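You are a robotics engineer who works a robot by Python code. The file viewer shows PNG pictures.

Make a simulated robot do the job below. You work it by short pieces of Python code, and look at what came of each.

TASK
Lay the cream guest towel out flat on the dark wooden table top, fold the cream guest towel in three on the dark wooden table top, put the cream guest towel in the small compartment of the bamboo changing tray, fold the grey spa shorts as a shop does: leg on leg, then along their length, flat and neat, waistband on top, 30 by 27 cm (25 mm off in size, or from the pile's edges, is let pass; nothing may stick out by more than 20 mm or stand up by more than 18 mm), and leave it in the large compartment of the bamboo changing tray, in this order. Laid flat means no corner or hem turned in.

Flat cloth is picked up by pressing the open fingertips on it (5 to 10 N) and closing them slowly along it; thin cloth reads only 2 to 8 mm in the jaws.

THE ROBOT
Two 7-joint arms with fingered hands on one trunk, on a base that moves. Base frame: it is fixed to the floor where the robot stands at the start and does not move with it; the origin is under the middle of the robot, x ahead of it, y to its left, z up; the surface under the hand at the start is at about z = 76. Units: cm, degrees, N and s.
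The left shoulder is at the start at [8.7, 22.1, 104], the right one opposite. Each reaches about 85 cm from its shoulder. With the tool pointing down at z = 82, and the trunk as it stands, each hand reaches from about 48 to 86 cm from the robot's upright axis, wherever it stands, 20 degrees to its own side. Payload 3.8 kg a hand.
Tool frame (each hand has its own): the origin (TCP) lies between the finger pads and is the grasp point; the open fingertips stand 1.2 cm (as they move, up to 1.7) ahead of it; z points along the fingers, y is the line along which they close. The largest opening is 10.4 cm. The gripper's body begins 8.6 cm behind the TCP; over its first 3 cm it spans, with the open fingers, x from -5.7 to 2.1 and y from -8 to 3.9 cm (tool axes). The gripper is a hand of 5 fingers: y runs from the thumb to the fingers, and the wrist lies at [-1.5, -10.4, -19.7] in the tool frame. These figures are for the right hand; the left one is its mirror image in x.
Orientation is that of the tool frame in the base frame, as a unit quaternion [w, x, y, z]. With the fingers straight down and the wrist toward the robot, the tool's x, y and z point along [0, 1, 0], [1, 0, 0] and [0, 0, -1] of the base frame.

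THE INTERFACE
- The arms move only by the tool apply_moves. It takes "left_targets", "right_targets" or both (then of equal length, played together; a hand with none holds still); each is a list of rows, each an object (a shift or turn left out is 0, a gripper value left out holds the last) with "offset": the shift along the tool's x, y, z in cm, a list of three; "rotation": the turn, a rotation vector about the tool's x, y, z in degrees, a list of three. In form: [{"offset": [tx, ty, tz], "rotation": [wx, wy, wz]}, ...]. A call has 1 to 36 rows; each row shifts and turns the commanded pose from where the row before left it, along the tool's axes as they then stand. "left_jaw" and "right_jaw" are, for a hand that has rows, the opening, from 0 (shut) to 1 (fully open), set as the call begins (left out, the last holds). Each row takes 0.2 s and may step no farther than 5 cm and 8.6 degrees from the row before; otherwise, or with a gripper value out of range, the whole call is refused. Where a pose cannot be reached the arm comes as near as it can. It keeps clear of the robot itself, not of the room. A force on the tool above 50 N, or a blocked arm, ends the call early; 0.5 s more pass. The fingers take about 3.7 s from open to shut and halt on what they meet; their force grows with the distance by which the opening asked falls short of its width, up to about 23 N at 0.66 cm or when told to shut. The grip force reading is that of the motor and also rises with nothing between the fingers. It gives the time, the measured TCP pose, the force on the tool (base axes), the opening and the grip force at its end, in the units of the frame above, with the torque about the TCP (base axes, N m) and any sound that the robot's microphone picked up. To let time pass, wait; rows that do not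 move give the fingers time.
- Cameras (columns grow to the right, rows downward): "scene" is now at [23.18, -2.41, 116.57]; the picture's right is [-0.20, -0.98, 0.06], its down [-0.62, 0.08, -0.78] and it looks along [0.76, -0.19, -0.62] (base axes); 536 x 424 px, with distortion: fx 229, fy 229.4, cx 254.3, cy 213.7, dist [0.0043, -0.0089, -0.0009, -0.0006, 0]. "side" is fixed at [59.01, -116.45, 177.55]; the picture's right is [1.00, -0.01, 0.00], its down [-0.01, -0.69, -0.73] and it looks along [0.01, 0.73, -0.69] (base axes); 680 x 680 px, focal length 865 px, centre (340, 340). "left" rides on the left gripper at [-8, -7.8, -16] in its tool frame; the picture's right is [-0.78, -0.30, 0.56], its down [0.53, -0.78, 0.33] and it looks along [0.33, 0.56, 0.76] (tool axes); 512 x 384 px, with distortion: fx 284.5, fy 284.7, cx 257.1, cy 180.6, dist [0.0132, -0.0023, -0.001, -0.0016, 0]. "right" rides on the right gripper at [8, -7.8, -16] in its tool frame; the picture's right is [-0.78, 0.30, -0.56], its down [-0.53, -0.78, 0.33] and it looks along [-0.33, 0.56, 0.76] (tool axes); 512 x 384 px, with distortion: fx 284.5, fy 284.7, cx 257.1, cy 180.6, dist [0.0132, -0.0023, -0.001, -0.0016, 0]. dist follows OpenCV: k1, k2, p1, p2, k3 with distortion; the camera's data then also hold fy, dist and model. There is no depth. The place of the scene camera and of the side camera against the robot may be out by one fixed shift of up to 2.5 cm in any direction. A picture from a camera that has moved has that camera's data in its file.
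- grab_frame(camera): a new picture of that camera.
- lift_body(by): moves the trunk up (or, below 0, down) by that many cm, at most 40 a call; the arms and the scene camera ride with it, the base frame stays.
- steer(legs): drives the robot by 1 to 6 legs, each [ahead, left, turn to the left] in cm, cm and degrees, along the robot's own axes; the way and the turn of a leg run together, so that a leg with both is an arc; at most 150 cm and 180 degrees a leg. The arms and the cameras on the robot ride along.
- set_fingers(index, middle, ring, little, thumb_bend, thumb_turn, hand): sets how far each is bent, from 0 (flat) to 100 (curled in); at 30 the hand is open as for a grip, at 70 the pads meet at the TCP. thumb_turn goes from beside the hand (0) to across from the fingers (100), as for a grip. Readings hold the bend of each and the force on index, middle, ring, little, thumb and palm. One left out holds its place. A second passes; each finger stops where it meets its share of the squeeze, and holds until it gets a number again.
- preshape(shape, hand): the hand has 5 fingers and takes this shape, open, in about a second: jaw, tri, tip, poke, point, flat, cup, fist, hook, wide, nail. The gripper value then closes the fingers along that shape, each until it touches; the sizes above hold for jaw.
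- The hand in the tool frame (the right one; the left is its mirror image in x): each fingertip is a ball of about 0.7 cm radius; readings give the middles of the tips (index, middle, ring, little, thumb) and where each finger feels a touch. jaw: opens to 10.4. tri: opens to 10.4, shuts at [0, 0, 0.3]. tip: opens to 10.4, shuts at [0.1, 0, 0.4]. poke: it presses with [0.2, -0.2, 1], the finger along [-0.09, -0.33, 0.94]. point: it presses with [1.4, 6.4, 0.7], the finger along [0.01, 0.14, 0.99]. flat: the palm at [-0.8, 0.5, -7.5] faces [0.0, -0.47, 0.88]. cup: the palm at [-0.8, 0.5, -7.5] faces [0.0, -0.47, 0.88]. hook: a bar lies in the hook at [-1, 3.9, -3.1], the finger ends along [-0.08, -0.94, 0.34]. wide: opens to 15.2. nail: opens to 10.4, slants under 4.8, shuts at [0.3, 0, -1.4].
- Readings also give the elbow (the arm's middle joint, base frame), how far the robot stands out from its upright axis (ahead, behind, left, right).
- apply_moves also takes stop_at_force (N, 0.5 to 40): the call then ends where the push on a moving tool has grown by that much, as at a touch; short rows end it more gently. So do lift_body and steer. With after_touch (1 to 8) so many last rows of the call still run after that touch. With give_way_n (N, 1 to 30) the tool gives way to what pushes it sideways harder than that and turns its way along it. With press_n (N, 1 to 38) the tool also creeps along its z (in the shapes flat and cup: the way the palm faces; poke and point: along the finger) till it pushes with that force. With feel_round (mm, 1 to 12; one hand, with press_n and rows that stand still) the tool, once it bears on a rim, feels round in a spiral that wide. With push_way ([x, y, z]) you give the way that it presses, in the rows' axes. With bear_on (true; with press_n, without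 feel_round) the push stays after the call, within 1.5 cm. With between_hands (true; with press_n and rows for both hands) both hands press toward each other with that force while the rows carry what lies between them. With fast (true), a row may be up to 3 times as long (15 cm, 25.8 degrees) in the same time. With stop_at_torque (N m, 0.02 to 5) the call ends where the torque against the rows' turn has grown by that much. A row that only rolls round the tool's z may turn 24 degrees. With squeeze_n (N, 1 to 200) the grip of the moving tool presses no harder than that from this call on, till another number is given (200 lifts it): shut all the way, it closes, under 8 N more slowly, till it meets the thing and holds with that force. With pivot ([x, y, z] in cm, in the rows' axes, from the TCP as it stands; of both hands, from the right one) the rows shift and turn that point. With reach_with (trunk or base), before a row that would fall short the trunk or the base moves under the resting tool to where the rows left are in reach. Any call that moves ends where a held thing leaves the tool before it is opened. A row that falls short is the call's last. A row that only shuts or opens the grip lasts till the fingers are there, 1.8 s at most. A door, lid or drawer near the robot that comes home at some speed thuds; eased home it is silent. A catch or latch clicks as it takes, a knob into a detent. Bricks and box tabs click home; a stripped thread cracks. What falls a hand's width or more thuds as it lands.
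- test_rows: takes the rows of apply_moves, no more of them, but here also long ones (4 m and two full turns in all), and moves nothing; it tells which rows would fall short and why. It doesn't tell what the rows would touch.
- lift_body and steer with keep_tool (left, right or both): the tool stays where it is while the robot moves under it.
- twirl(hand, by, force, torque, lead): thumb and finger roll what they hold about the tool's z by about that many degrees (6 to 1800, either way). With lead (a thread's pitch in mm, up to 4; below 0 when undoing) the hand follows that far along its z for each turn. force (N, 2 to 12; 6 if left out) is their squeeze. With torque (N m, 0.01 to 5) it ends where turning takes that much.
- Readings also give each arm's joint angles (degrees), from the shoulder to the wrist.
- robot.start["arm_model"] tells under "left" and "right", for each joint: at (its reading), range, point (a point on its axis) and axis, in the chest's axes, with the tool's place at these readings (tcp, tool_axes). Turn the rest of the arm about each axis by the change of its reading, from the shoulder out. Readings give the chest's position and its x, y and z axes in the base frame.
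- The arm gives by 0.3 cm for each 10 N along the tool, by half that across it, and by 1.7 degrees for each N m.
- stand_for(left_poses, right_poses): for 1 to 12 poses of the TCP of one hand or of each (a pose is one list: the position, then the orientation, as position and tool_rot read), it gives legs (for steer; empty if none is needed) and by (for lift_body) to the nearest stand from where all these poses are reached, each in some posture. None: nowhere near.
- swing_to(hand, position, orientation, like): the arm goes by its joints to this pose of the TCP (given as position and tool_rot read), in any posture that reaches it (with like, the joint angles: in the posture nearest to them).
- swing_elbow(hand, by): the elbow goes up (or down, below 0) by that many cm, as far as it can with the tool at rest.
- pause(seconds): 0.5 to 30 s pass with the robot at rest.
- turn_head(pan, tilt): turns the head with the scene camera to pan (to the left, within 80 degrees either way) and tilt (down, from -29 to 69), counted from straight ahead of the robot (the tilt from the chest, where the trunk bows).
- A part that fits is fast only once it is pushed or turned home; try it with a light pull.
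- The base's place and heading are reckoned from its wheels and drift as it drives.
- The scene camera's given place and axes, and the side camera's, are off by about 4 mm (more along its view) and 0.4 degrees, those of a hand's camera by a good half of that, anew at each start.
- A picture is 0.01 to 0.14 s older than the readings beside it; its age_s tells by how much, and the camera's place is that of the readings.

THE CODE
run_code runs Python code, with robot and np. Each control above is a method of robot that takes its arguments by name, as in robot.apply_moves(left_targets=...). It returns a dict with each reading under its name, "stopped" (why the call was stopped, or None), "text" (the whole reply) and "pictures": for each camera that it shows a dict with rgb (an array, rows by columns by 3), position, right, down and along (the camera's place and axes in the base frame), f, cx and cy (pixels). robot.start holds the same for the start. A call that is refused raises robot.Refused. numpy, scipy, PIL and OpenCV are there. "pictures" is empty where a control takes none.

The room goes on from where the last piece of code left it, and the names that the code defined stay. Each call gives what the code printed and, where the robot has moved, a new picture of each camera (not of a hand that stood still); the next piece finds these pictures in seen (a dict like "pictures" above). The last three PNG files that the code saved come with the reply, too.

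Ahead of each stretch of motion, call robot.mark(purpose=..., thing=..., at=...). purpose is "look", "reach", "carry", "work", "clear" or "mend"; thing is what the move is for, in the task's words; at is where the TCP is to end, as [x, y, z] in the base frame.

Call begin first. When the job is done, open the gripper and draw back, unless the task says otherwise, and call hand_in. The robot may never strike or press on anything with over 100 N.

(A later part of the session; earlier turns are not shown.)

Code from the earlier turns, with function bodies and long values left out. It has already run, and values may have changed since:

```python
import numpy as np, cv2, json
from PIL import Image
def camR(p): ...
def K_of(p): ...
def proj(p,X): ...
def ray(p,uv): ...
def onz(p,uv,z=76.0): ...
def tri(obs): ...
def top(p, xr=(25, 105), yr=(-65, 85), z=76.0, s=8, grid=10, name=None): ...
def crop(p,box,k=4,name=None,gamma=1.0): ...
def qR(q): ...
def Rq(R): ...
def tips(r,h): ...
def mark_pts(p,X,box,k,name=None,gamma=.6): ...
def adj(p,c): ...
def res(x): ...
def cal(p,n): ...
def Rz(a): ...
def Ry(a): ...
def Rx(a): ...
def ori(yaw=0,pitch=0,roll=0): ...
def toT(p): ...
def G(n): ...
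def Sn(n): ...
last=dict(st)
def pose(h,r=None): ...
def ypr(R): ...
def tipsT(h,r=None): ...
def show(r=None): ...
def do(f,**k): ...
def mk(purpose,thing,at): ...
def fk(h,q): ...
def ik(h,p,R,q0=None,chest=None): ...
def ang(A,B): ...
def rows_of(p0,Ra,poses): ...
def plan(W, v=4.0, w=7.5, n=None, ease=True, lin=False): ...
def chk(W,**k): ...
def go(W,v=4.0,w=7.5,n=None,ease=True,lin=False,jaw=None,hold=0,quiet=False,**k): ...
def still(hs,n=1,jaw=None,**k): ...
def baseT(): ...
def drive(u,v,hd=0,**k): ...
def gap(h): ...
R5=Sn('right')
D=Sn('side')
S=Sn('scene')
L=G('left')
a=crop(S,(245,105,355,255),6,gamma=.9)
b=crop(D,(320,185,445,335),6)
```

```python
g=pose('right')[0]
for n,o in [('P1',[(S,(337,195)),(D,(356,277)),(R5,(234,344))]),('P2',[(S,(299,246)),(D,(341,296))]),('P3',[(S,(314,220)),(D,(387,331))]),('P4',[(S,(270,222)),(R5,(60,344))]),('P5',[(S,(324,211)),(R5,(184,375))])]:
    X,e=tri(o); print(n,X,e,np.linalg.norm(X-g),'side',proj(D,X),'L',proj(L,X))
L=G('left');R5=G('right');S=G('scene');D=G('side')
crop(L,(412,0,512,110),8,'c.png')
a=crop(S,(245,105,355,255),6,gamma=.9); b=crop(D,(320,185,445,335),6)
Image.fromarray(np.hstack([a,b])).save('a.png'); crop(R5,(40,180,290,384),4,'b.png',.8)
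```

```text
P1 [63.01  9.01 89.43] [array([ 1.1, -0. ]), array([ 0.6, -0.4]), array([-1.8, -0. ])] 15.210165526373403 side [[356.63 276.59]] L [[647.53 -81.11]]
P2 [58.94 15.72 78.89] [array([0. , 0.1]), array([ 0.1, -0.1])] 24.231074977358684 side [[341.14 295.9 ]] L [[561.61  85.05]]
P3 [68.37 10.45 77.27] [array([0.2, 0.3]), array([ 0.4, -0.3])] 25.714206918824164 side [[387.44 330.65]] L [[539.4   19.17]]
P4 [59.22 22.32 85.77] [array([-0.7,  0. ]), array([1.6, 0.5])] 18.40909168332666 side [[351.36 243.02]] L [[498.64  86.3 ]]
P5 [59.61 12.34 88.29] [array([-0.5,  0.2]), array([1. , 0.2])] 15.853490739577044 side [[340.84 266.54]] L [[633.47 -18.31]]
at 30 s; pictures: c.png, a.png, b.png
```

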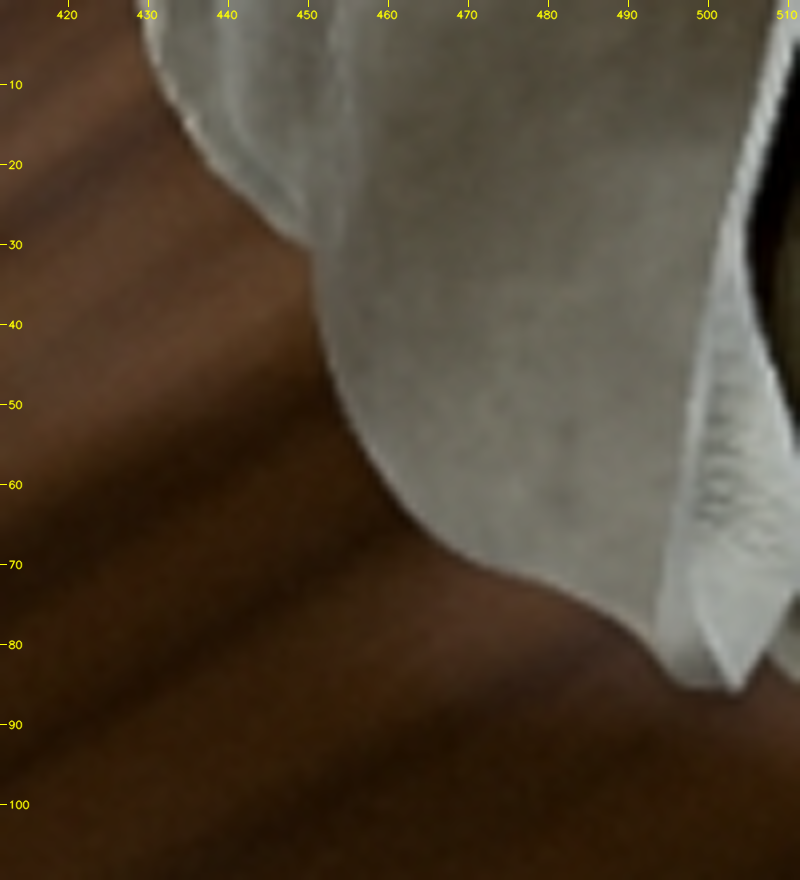

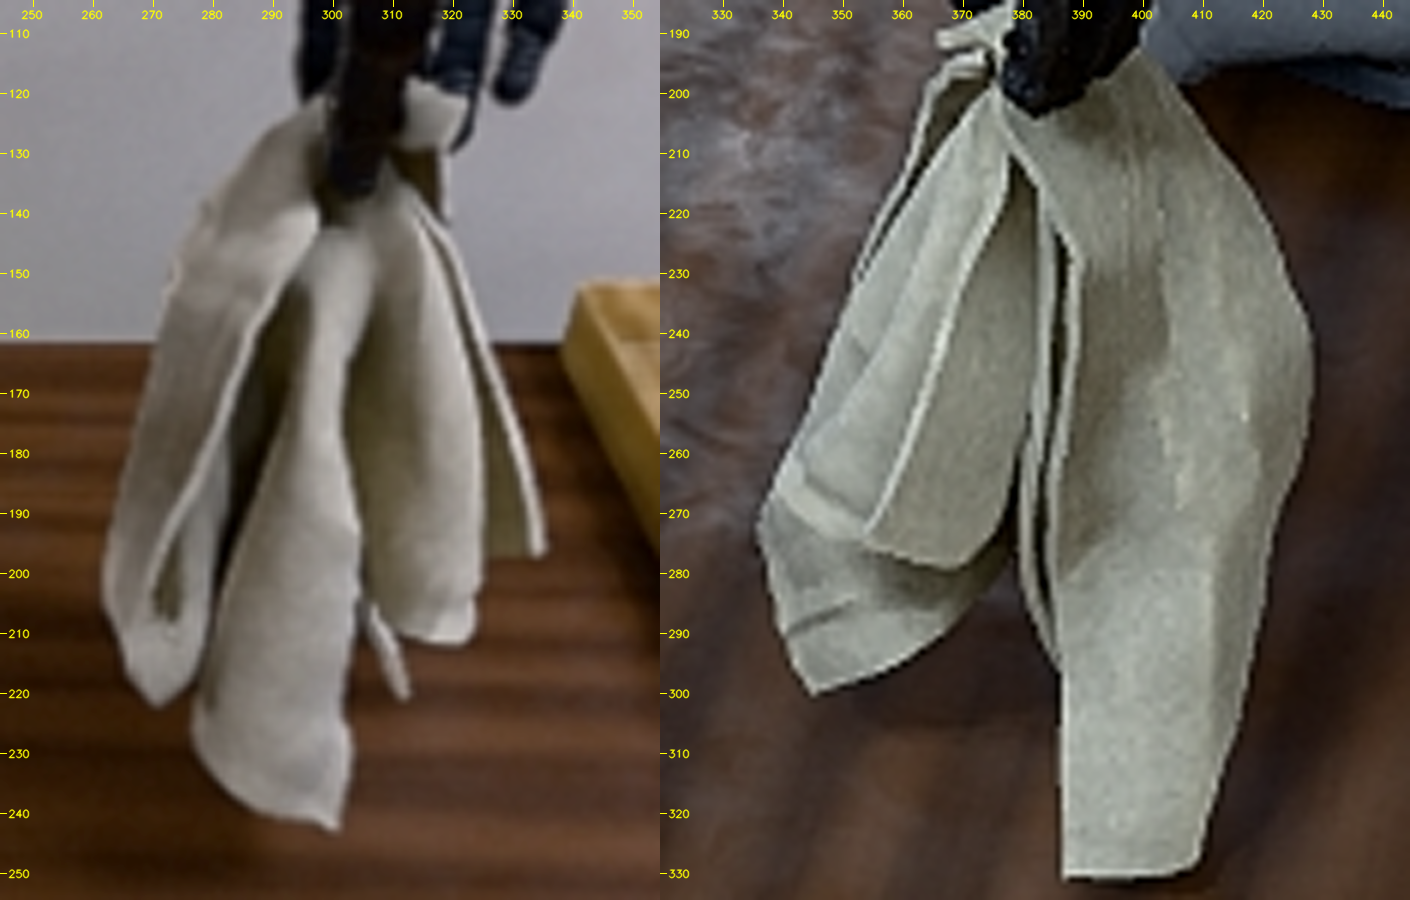

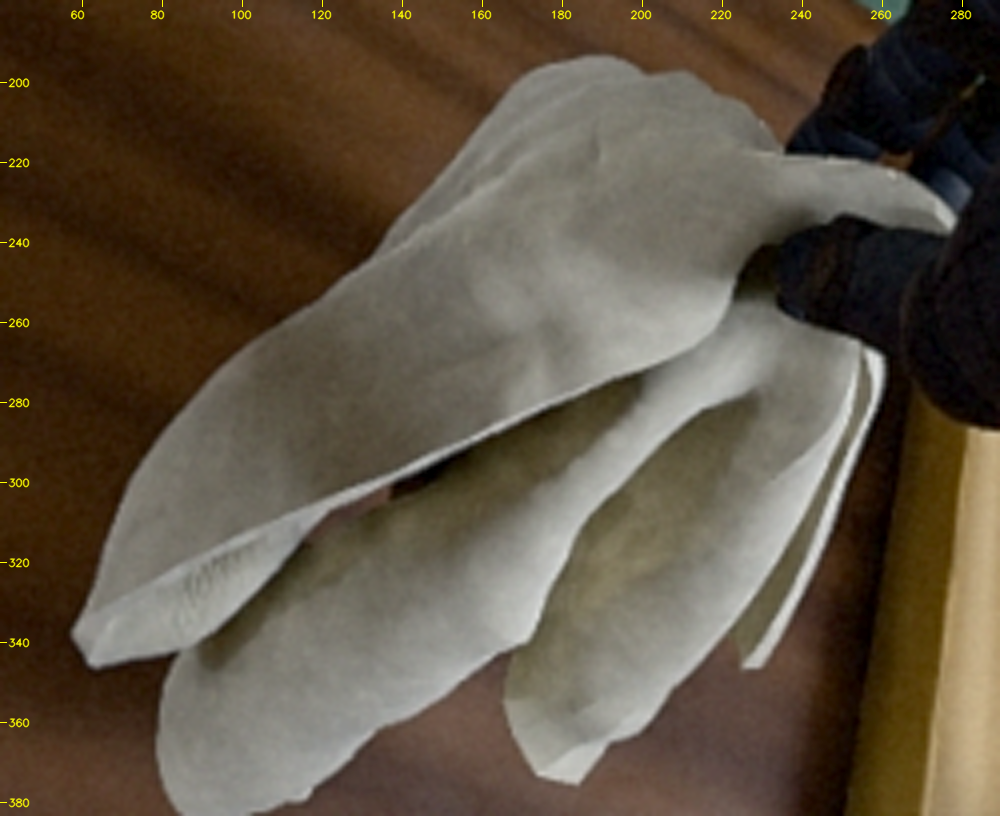

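```python
def side_ori(h,psi,up=0):
    # hand level, fingers pointing along heading psi, index on top; up: fingers tilted upward
    z=Rz(psi)@np.array([np.cos(np.radians(up)),0,np.sin(np.radians(up))])
    y=Rz(psi+(90 if h=='left' else -90))@np.array([1.,0,0])
    return np.array([np.cross(y,z),y,z]).T
for z in(115,122,132):
    for pit in(0,15,30,45,60):
        print(z,pit,[('%d:%.1f'%(yaw,ik('right',[63,12,z],ori(yaw,pit))[1])) for yaw in(-45,-30,0,30)])
for psi in(0,-20,-40,-60,-90):
    q,e=ik('left',[60,10,97],side_ori('left',psi)); print(psi,q,round(e,2))
for z in(125,132):
  for pit,roll in((0,0),(30,0),(45,0),(0,-45),(30,-45),(30,45)):
    q,e=ik('left',[62,32,z],ori(0,pit,roll)); print(z,pit,roll,ori(0,pit,roll)[:,2],q,round(e,2))
```

```text
115 0 ['-45:0.0', '-30:0.0', '0:0.0', '30:0.0']
115 15 ['-45:0.0', '-30:0.0', '0:0.0', '30:0.0']
115 30 ['-45:0.0', '-30:0.0', '0:0.0', '30:0.0']
115 45 ['-45:0.0', '-30:0.0', '0:0.0', '30:0.0']
115 60 ['-45:0.0', '-30:0.0', '0:0.0', '30:0.0']
122 0 ['-45:0.0', '-30:0.0', '0:0.0', '30:0.0']
122 15 ['-45:0.0', '-30:0.0', '0:0.0', '30:0.0']
122 30 ['-45:0.0', '-30:0.0', '0:0.0', '30:0.0']
122 45 ['-45:0.0', '-30:0.0', '0:0.0', '30:0.0']
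122 60 ['-45:0.0', '-30:0.0', '0:0.0', '30:0.0']
132 0 ['-45:2.3', '-30:1.1', '0:0.0', '30:0.6']
132 15 ['-45:0.0', '-30:0.0', '0:0.0', '30:0.0']
132 30 ['-45:0.0', '-30:0.0', '0:0.0', '30:0.0']
132 45 ['-45:0.0', '-30:0.0', '0:0.0', '30:0.0']
132 60 ['-45:0.0', '-30:0.0', '0:0.0', '30:0.0']
0 [  60.85  -21.    -69.24   77.78  -62.47 -113.    158.06] 2.01
-20 [  76.9    -6.84  -83.06   94.5   -33.4  -113.    167.44] 0.0
-40 [ 79.28   8.52 -84.35 110.2  -25.33 -95.   169.96] 0.0
-60 [ 63.44  18.97 -68.49 117.63 -23.79 -63.2  156.56] 0.0
-90 [ 46.35  15.22 -39.88 110.92  37.8  -31.69  88.37] 0.0
125 0 0 [ 0.  0. -1.] [ 140.44   15.93  -65.54   58.61   75.08 -108.79   39.6 ] 0.0
125 30 0 [ 0.5   0.   -0.87] [133.77  32.06 -64.56  96.38  58.06 -95.09  55.34] 0.0
125 45 0 [ 0.71  0.   -0.71] [129.14  37.51 -64.83 109.98  43.77 -89.7   61.97] 0.0
125 0 -45 [ 0.   -0.71 -0.71] [121.08  37.05 -49.12  81.56  90.46 -85.53  65.35] 0.0
125 30 -45 [ 0.35 -0.71 -0.61] [109.94  49.1  -45.85 105.05  75.47 -61.19  62.48] 0.0
125 30 45 [ 0.35  0.71 -0.61] [ 146.79   12.08  -88.22   82.7    45.37 -113.     40.78] 0.0
132 0 0 [ 0.  0. -1.] [ 153.81   -2.71  -67.14   17.97   71.99 -107.13   20.07] 0.03
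132 30 0 [ 0.5   0.   -0.87] [142.08  25.55 -64.67  80.85  61.08 -95.23  47.67] 0.0
132 45 0 [ 0.71  0.   -0.71] [137.32  32.25 -64.33  97.01  48.78 -89.01  55.25] 0.0
132 0 -45 [ 0.   -0.71 -0.71] [131.95  28.31 -49.5   63.84  90.19 -91.18  60.25] 0.0
132 30 -45 [ 0.35 -0.71 -0.61] [120.17  41.59 -46.01  92.34  78.35 -67.52  58.22] 0.0
132 30 45 [ 0.35  0.71 -0.61] [ 152.07    6.72  -86.46   67.75   45.9  -109.17   30.78] 0.0
at 30 s; pictures: none, as the robot has not moved
```

```python
W={'right':[([68,24,121],ori(-50,12))],'left':[([52,28,99],side_ori('left',-45,-15))]}
chk(W)
```

```text
14 rows: left hand would fall short: row 7, 8, 9, 10, 11, 12, 13, 14 (row 7: joint 4 at its end (1 is at the shoulder); short by 1.2 cm and 7.0 degrees; the last pose is in reach with the trunk moved by 10.0 cm; with reach_with the robot looks for a place from which the rows are in reach)
right hand would fall short: row 13, 14 (row 13: joint 2 at its end (1 is at the shoulder); short by 1.0 cm and 2.0 degrees; the last pose is in reach with the trunk moved by 10.0 cm; with reach_with the robot looks for a place from which the rows are in reach)
left fingertips at the last pose, as now bent (base frame): [[62.2, 17.8, 99.6], [62.1, 18.1, 97.9], [61.8, 18.8, 96.5], [60.4, 20.6, 95.4], [52.1, 11.9, 99.0]]
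right fingertips at the last pose, as now bent (base frame): [[72.6, 7.1, 120.7], [70.6, 6.6, 120.6], [69.3, 6.4, 121.0], [67.8, 5.8, 122.2], [71.2, 8.6, 120.4]]
at 30 s; pictures: scene, side
```

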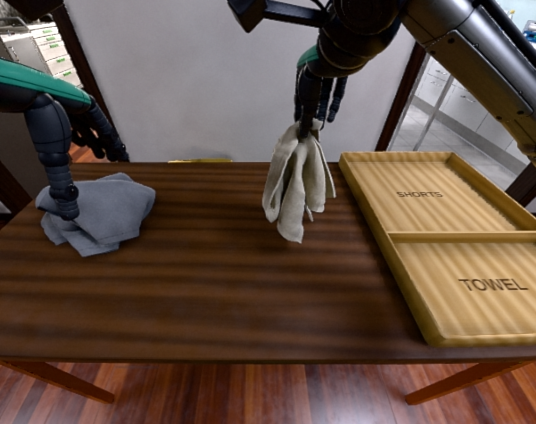

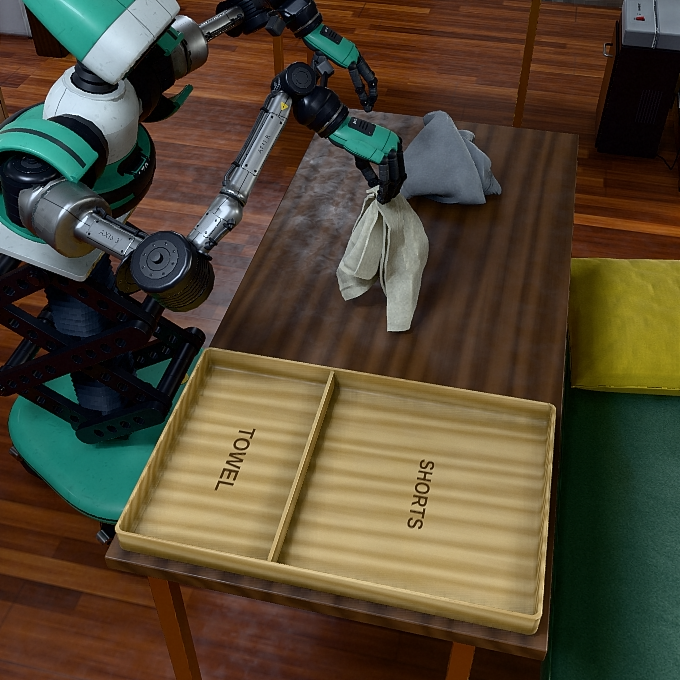

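```python
mk('work','cream guest towel',[66,17,117])
do(robot.lift_body,by=15); show(); print(last['chest axes'],last['trunk travel left (down, up)'])
for W in [{'right':[([68,20,122],ori(-45,15))],'left':[([54,27,100],side_ori('left',-45,-15))]}]:
    chk(W)
```

```text
t 32.0 stopped None base [10.67, 21.93, -13.7] chest [  4.44  23.67 121.07]
  left [ 51.44  44.08 115.87] ypr [ 0.27 -0.34  0.12] F [-0.07 -0.12  0.  ] open 10.38 grip 0.1 ff [0.1, 0.0, 0.0, 0.1, 0.0, 0.0] q [75.7, 54.1, -40.8, 120.7, 64.1, -103.9, 49.9]
  right [ 66.05  17.07 116.88] ypr [ 0.11 12.36 -0.1 ] F [ 0.29 -0.34 -0.9 ] open 0.0 grip 22.4 ff [0.0, 0.1, 0.0, 0.0, 0.0, 0.0] q [74.5, 15.9, -40.4, 92.3, 25.2, -97.9, 39.7]
[[0.9696, -0.2307, -0.0818], [0.2314, 0.9728, -0.0001], [0.0796, -0.0189, 0.9966]] [-28.1, 17.5]
14 rows: every row is in reach
left fingertips at the last pose, as now bent (base frame): [[63.9, 16.4, 100.6], [63.9, 16.7, 99.0], [63.5, 17.5, 97.5], [62.1, 19.2, 96.5], [53.8, 10.5, 100.0]]
right fingertips at the last pose, as now bent (base frame): [[71.7, 3.2, 121.8], [69.8, 2.5, 121.7], [68.4, 2.2, 122.1], [67.1, 1.6, 123.3], [70.2, 4.5, 121.4]]
at 32 s; pictures: scene, right, left, side
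```

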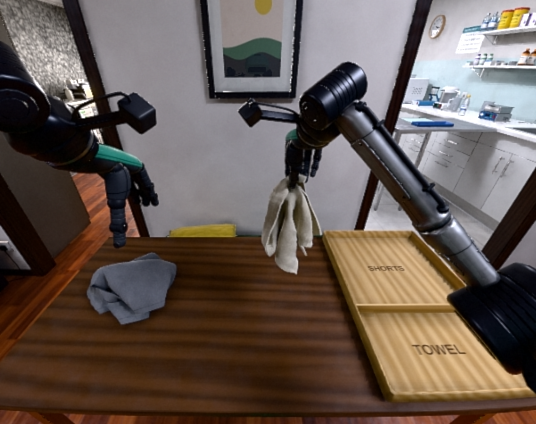

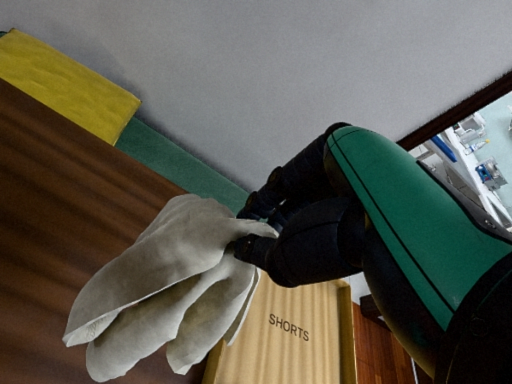

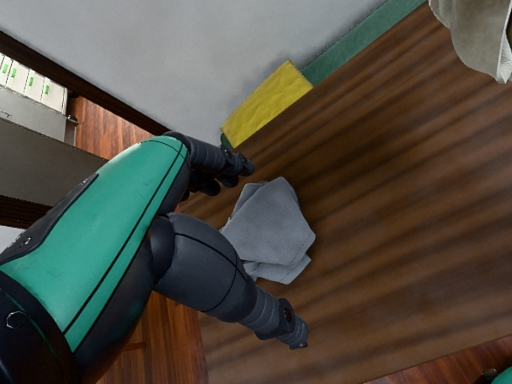

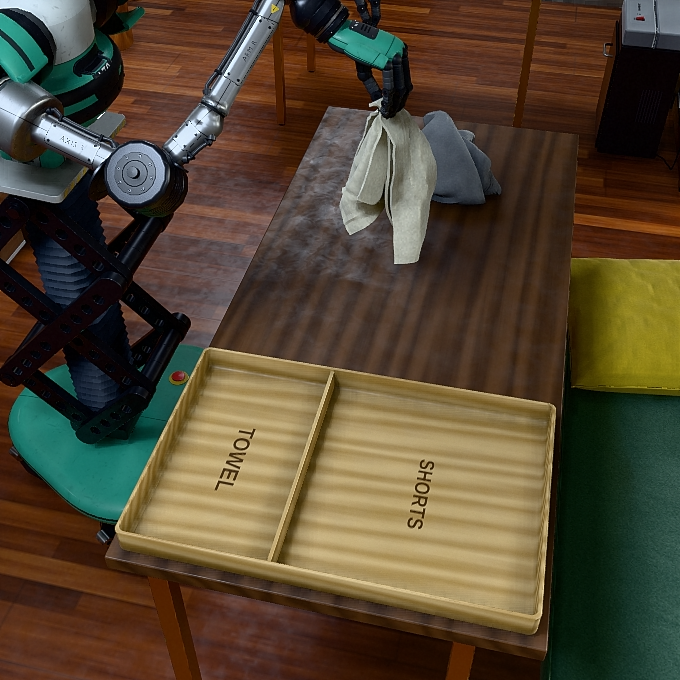

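```python
mk('reach','cream guest towel',[54.5,22.5,99])
W={'right':[([68,20,120.5],ori(-45,12))],'left':[([54.5,22.5,99],side_ori('left',-42,-12))]}
go(W,jaw={'left':0.45})
```

```text
t 35.6 stopped None base [10.67, 21.93, -13.7] chest [  4.45  23.65 120.91]
  left [54.49 22.52 99.04] ypr [ 47.6    0.33 -77.98] F [ 1.12 -4.26  0.1 ] open 4.64 grip 0.1 ff [0.0, 0.0, 0.0, 0.0, 0.1, 0.0] q [22.7, 26.9, -57.5, 121.1, -41.0, -65.3, 150.3]
  right [ 67.95  19.96 120.59] ypr [-44.96  11.86  -0.25] F [ 0.36 -0.22 -0.9 ] open 0.0 grip 22.6 ff [0.1, 0.1, 0.1, 0.0, 0.1, 0.0] q [101.1, -3.3, -64.5, 52.4, 25.8, -112.8, 77.4]
  err {'right': [-0.05, -0.04, 0.09], 'left': [-0.01, 0.02, 0.04]}
at 36 s; pictures: scene, right, left, side
```

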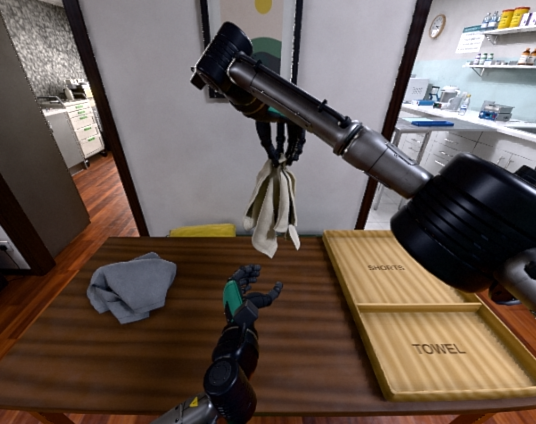

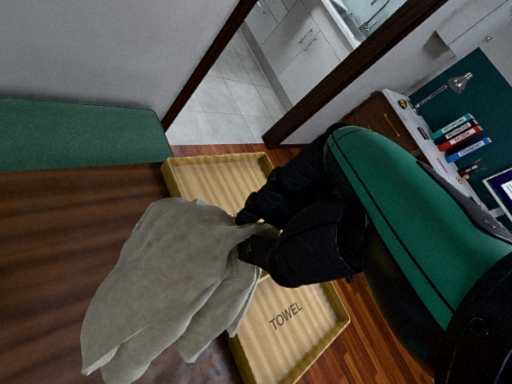

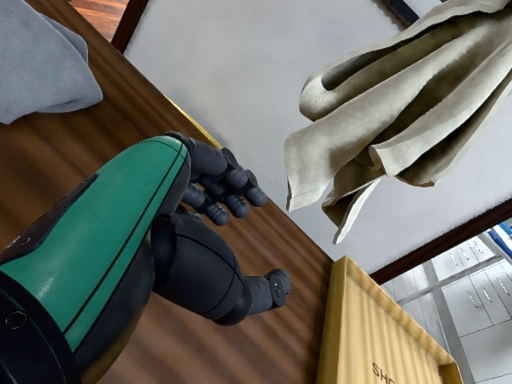

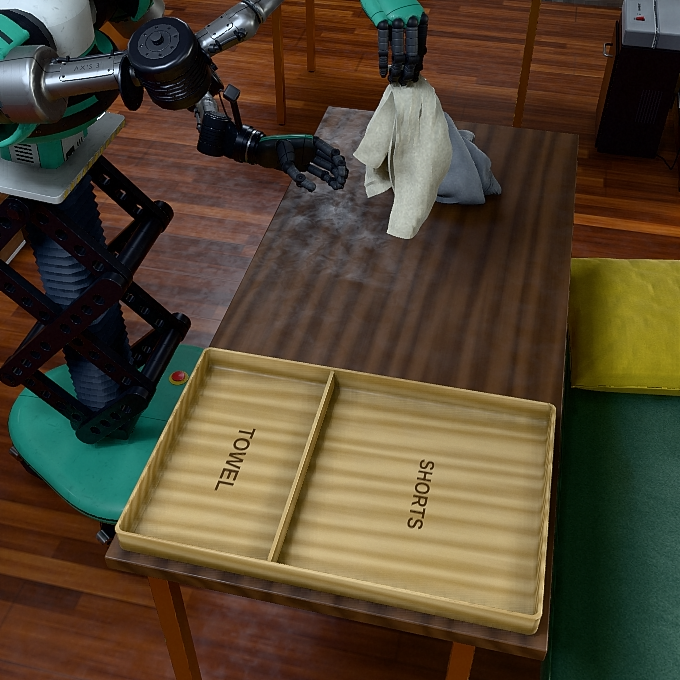

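```python
import time
L=G('left');S=G('scene');D=G('side');R5=G('right')
crop(L,(270,70,450,255),5,'a.png')
a=crop(S,(235,150,310,270),7,gamma=.9); b=crop(D,(345,130,460,250),7)
Image.fromarray(np.hstack([a,b])).save('b.png')
```

```text
at 37 s; pictures: a.png, b.png
```

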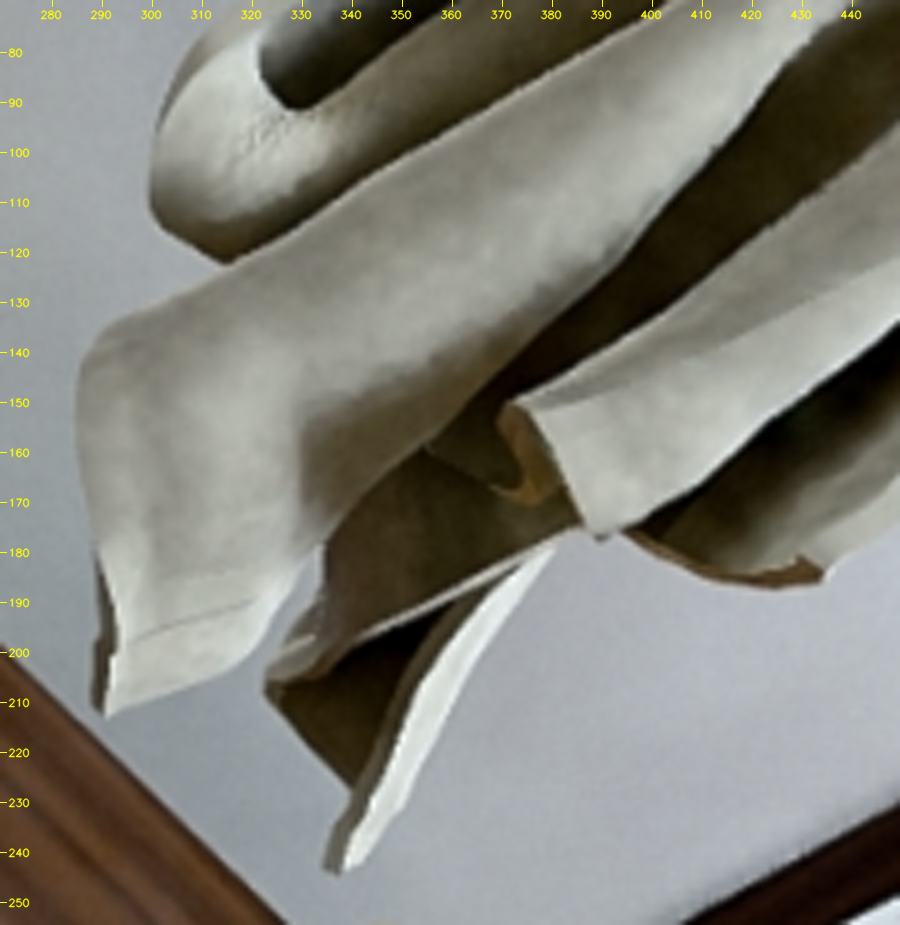

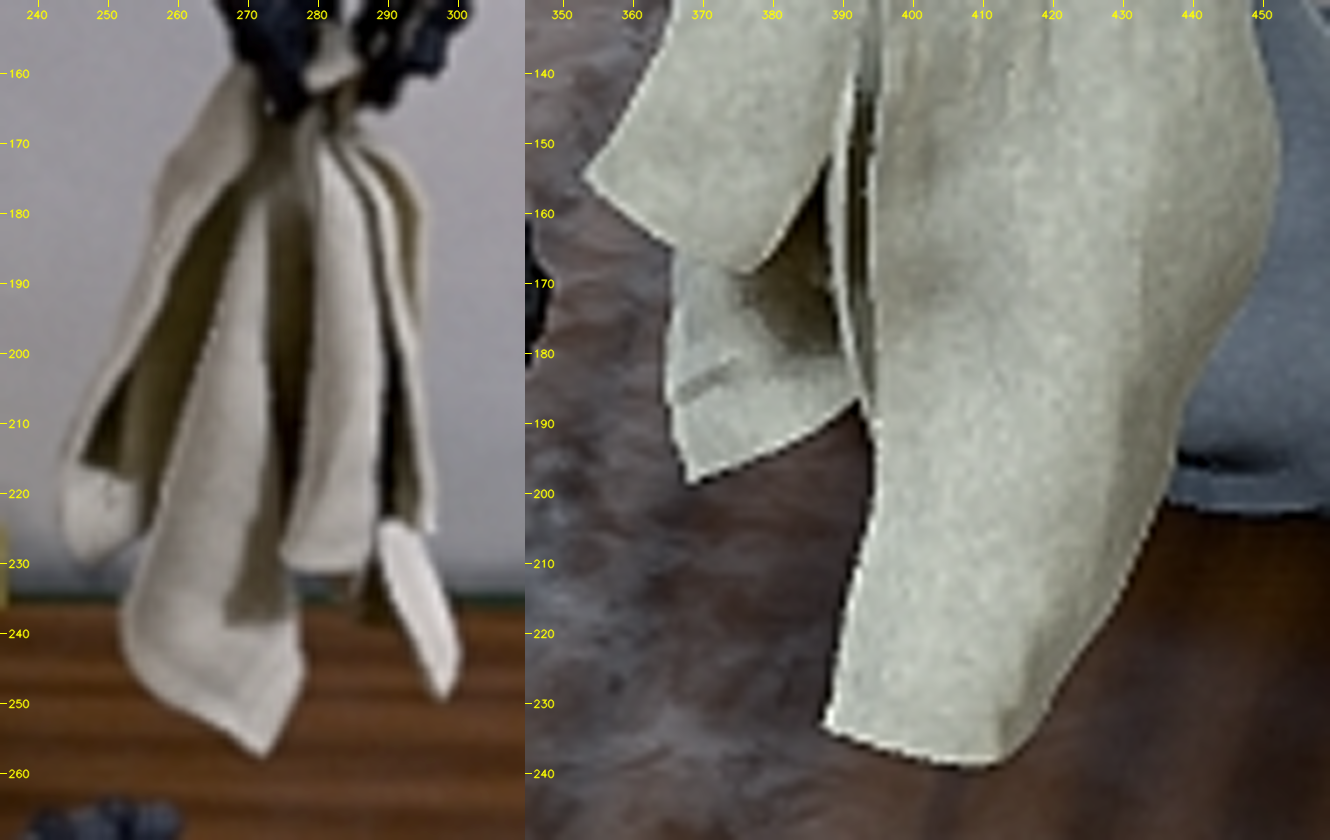

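```python
print('P3',tri([(L,(337,244)),(D,(387.5,233)),(S,(298,250))]))
print('P3 LD',tri([(L,(337,244)),(D,(387.5,233))]),'LS',tri([(L,(337,244)),(S,(298,250))]))
print('P2',tri([(L,(290,212)),(D,(368,198.5)),(S,(272,258))]))
def match(pa,uva,pb,curve):
    c=np.array(curve,float); t=np.linspace(0,len(c)-1,200); cs=np.c_[np.interp(t,range(len(c)),c[:,0]),np.interp(t,range(len(c)),c[:,1])]
    res=[tri([(pa,uva),(pb,u)]) for u in cs]; i=int(np.argmin([np.abs(r[1]).sum() for r in res])); return res[i][0],cs[i]
edge=[(387.5,233),(391,215),(395,197),(395,170)]
for u in [(345,222),(352,205),(362,192)]: print(u,match(L,u,D,edge))
print('bottom far',tri([(D,(412,238.5)),(S,(300.5,243))]))
print('2nd',match(L,(323,207),D,[(412,238),(420,228),(430,212),(437,195),(445,175)]))
```

```text
P3 (array([67.1 , 13.45, 95.99]), [array([-2.5,  2.8]), array([ 0.7, -1.5]), array([ 0.4, -0.9])])
P3 LD (array([67.23, 13.27, 96.13]), [array([-0.4,  2.7]), array([ 1.3, -1.4])]) LS (array([65.69, 14.02, 97.04]), [array([0.3, 1.6]), array([-0.5, -0.4])])
P2 (array([62.45, 20.69, 97.14]), [array([-2.1,  2.8]), array([ 1.2, -1.8]), array([ 0.6, -0.2])])
(345, 222) (array([67.27, 15.1 , 98.92]), array([391.94, 210.75]))
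(352, 205) (array([ 67.46,  16.14, 100.74]), array([394.84, 197.72]))
(362, 192) (array([ 67.3 ,  16.71, 102.5 ]), array([395.  , 186.28]))
bottom far (array([70.82, 12.49, 95.56]), [array([-2.1,  2. ]), array([-0.9, -1.4])])
2nd (array([72.17, 16.44, 96.21]), array([422.46, 224.06]))
at 37 s; pictures: none, as the robot has not moved
```

```python
Rl=side_ori('left',-24,-12)
W={'left':[([61.5,16.5,99.6],Rl),([69.3,14.3,98.7],Rl)]}
chk(W,v=3,w=5)
mk('reach','cream guest towel',[69.3,14.3,98.7])
go({'left':[([62,16.3,99.5],Rl)]},v=3,w=6,jaw={'left':0.38})
L=G('left');S=G('scene');D=G('side')
im=mark_pts(L,[[69.6,14.25,98.55],[67.1,13.45,96]],(200,100,400,310),4,'a.png',1)
print(tipsT('left'))
```

```text
9 rows: every row is in reach
left fingertips at the last pose, as now bent (base frame): [[73.0, -0.1, 99.3], [72.7, 0.1, 97.6], [72.2, 0.6, 96.1], [71.1, 1.7, 94.8], [69.1, -4.8, 98.7]]
t 38.6 stopped None base [10.67, 21.93, -13.7] chest [  4.42  23.64 120.95]
  left [62.   16.32 99.55] ypr [ 66.21  -0.17 -78.32] F [ 1.41 -5.01 -0.2 ] open 3.94 grip 0.1 ff [0.1, 0.0, 0.0, 0.0, 0.0, 0.1] q [33.0, -1.4, -58.0, 90.3, -52.7, -78.9, 154.6]
  right [ 67.93  19.95 120.59] ypr [-44.96  11.86  -0.25] F [ 0.29 -0.34 -0.6 ] open 0.0 grip 23.1 ff [0.0, 0.0, 0.0, 0.1, 0.1, 0.0] q [101.0, -3.3, -64.5, 52.4, 25.7, -112.8, 77.4]
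  err {'left': [0.0, 0.02, 0.05]}
[[ 63.6   18.53 100.03]
 [ 63.26  18.63  98.31]
 [ 62.59  19.09  96.88]
 [ 61.37  19.83  95.51]
 [ 61.2   13.68  99.5 ]]
at 39 s; pictures: scene, left, side, a.png
```

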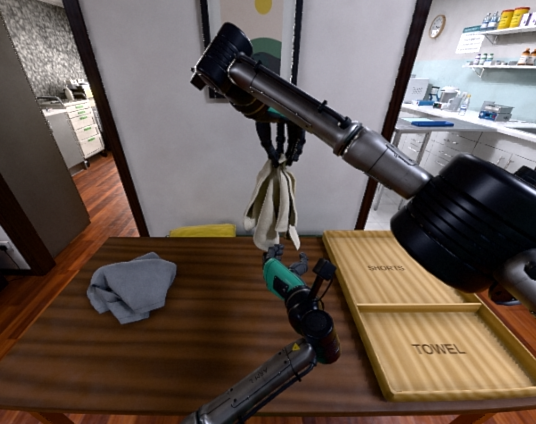

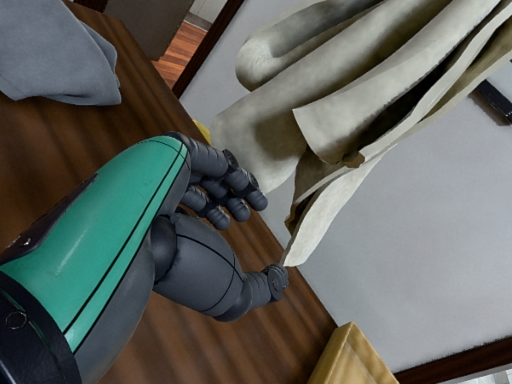

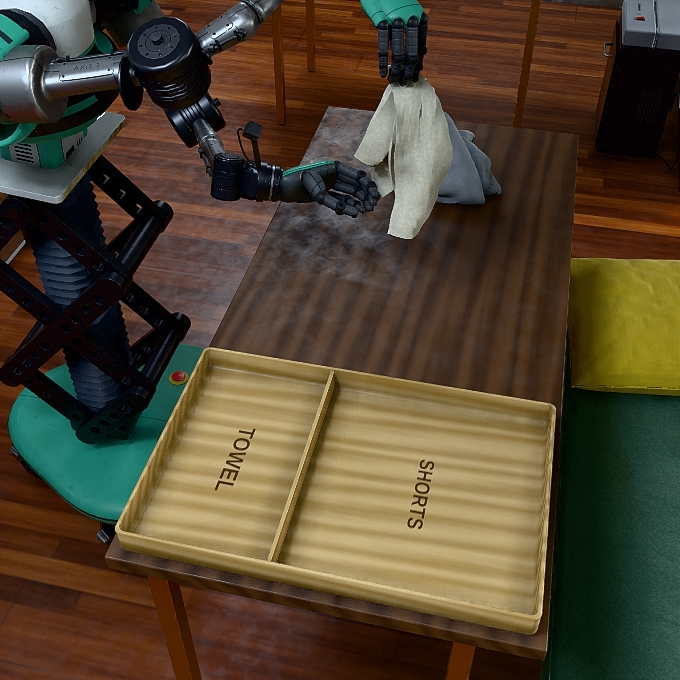

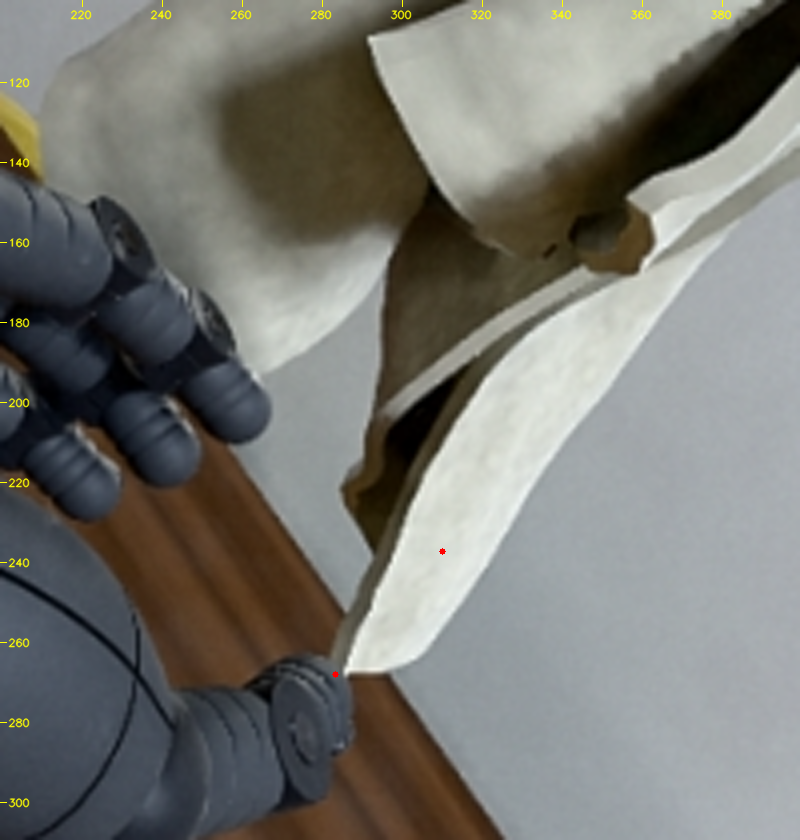

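```python
c2=[(410,235),(400,212),(394,195),(391,180),(389,160),(390,145)]
for u in [(296,203),(312,191),(330,179),(345,168)]: print(u,match(L,u,D,c2))
for u in [(290,250),(300,224),(310,203),(322,186)]: print('first',u,match(L,u,D,edge))
for u in [(296,203),(286,221),(292,206)]:
    r=ray(L,u)[0]; o=L['position']; print(u,[o+r*(uu-o[0])/r[0] for uu in(68,70,72)])
```

```text
(296, 203) (array([ 67.11,  17.21, 100.6 ]), array([393.89, 194.47]))
(312, 191) (array([ 66.71,  17.14, 102.5 ]), array([391.86, 184.3 ]))
(330, 179) (array([ 66.42,  17.  , 104.31]), array([390.47, 174.67]))
(345, 168) (array([ 66.25,  16.95, 105.69]), array([389.71, 167.14]))
first (290, 250) (array([67.15, 14.39, 97.56]), array([389.98, 220.25]))
first (300, 224) (array([67.34, 15.67, 99.68]), array([393.27, 204.78]))
first (310, 203) (array([ 67.38,  16.55, 101.48]), array([395.  , 192.39]))
first (322, 186) (array([ 67.21,  17.02, 103.2 ]), array([395. , 181.4]))
(296, 203) [array([ 68.  ,  17.3 , 100.16]), array([70.  , 17.52, 99.19]), array([72.  , 17.73, 98.23])]
(286, 221) [array([68.  , 16.59, 98.36]), array([70.  , 16.74, 97.23]), array([72.  , 16.89, 96.09])]
(292, 206) [array([68.  , 17.31, 99.69]), array([70.  , 17.52, 98.68]), array([72.  , 17.74, 97.66])]
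at 39 s; pictures: none, as the robot has not moved
```

```python
mk('reach','cream guest towel',[69.3,13.5,98.35])
go({'left':[([65.8,14.8,98.45],Rl),([68.4,13.7,98.35],Rl),([69.3,13.5,98.35],Rl)]},v=1.5,jaw={'left':0.29},quiet=True)
L=G('left'); crop(L,(190,130,370,320),5,'a.png',.8)
print(tipsT('left'))
```

```text
[[70.72 15.41 98.81]
 [70.38 15.45 97.22]
 [69.68 15.76 95.7 ]
 [68.38 16.51 94.33]
 [68.6  11.32 98.3 ]]
at 41 s; pictures: scene, left, side, a.png
```

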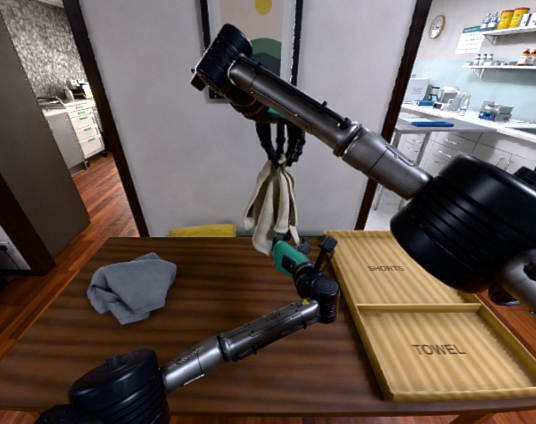

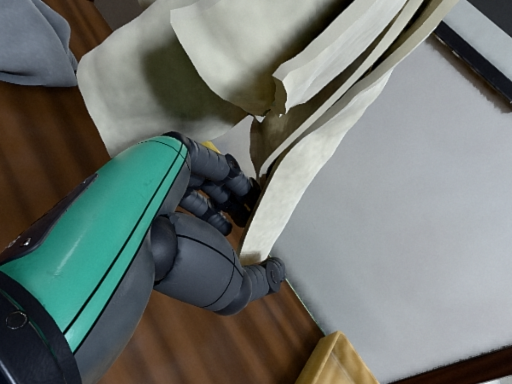

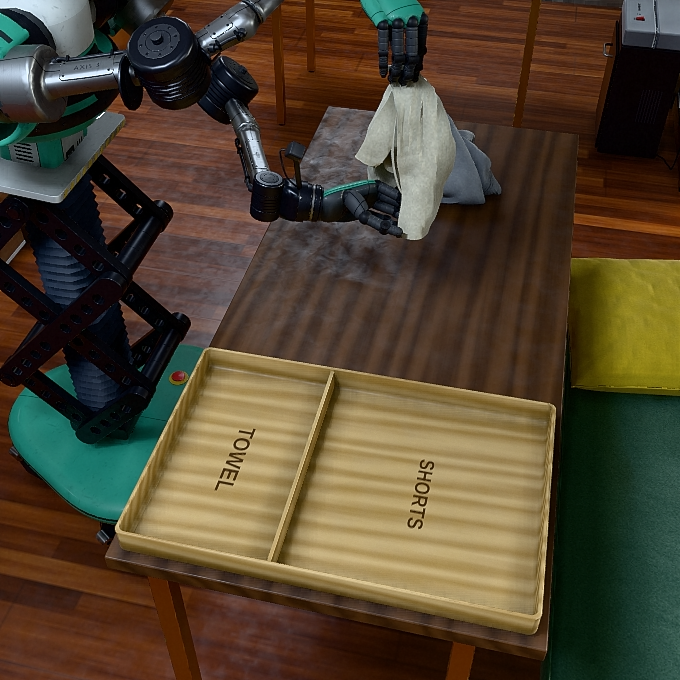

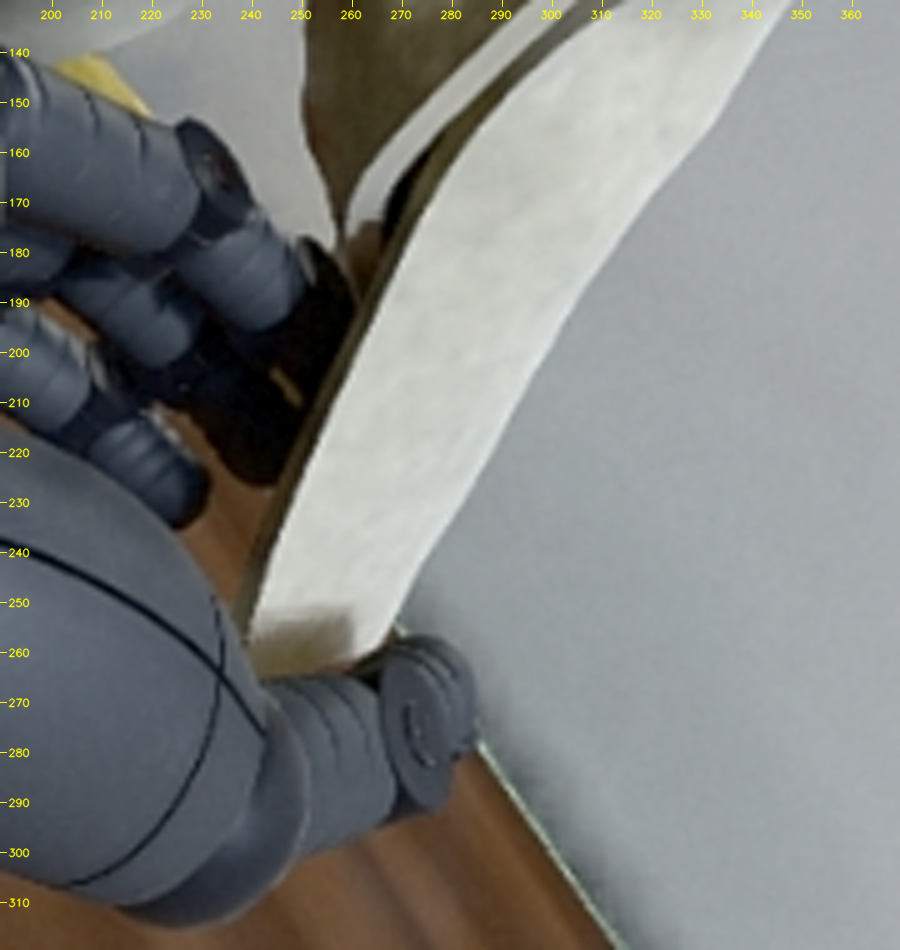

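```python
L=G('left');D=G('side')
mark_pts(D,tipsT('left'),(355,160,455,250),10,'a.png',.8)
e=[(398,226),(399,210),(400,195),(399,180)]
for u in [(240,250),(250,215),(262,187),(280,155)]: print('first',u,match(L,u,D,e))
```

```text
first (240, 250) (array([68.47, 13.74, 96.9 ]), array([398., 226.]))
first (250, 215) (array([68.41, 15.  , 99.02]), array([398.9 , 211.53]))
first (262, 187) (array([ 68.3 ,  15.82, 101.02]), array([399.79, 198.09]))
first (280, 155) (array([ 67.97,  16.42, 103.4 ]), array([399.2 , 182.94]))
at 42 s; pictures: a.png
```

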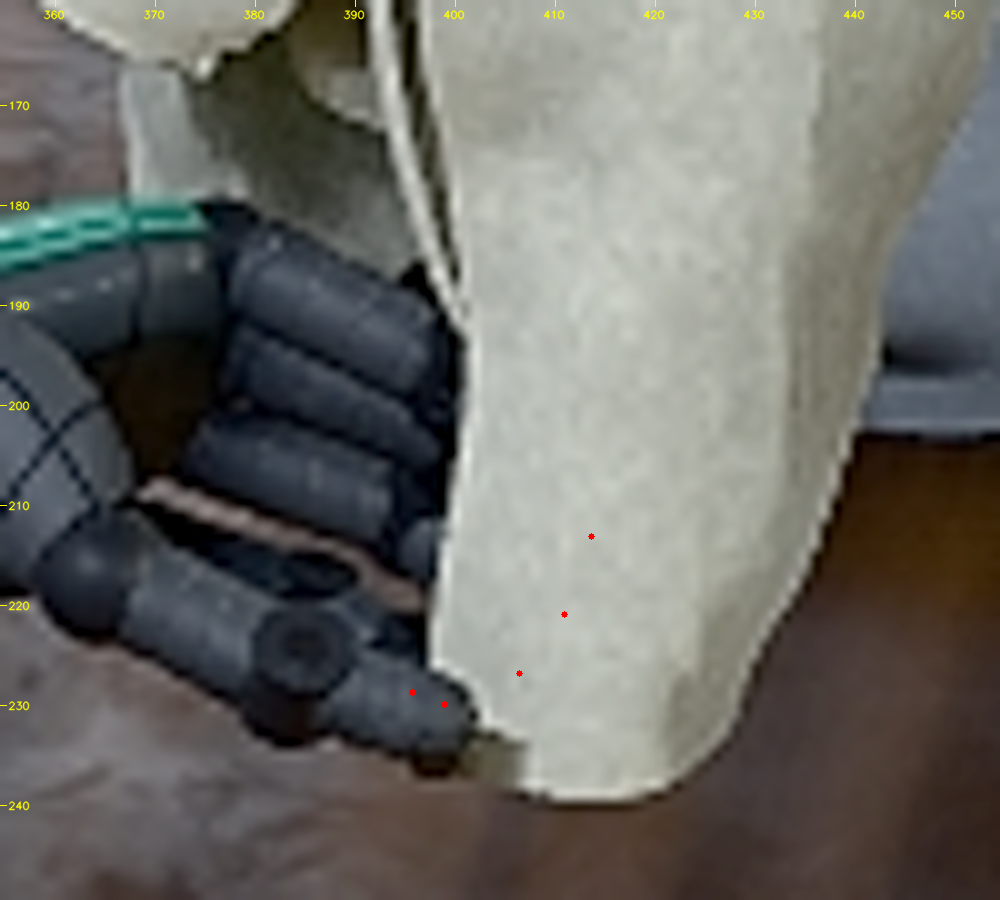

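```python
mk('reach','cream guest towel',[71,13.1,98.2])
go({'left':[([71,13.1,98.2],Rl)]},v=1.0,jaw={'left':0.19},quiet=True)
D=G('side'); a=mark_pts(D,tipsT('left'),(365,170,455,250),8,None,.8)
still(['left'],2,jaw={'left':0})
show(); print(gap('left'),last['left_fingertips'])
L=G('left');D=G('side'); b=mark_pts(D,tipsT('left'),(365,170,455,250),8,None,.8)
Image.fromarray(np.hstack([a,b])).save('b.png')
crop(L,(190,130,370,320),5,'a.png',.8)
```

```text
t 45.5 stopped None base [10.67, 21.93, -13.7] chest [  4.4   23.64 121.02]
  left [70.99 13.1  98.25] ypr [ 65.88  -0.18 -77.89] F [ 1.29 -4.94  0.3 ] open 0.0 grip 22.7 ff [0.0, 0.0, 0.0, 0.0, 0.0, 0.1] q [57.3, -6.9, -72.8, 60.5, -32.8, -75.6, 172.1]
  right [ 67.94  19.95 120.58] ypr [-44.96  11.86  -0.25] F [ 0.07 -0.29 -1.2 ] open 0.0 grip 23.1 ff [0.0, 0.0, 0.0, 0.0, 0.0, 0.0] q [100.9, -3.3, -64.5, 52.5, 25.7, -112.8, 77.5]
[1.46 1.24 0.93] [[-0.49, 0.6, 0.56], [1.01, 0.38, 0.41], [2.71, 0.07, 0.0], [4.32, 0.1, -1.22], [-0.03, -0.86, 0.47]]
at 46 s; pictures: scene, left, side, b.png, a.png
```

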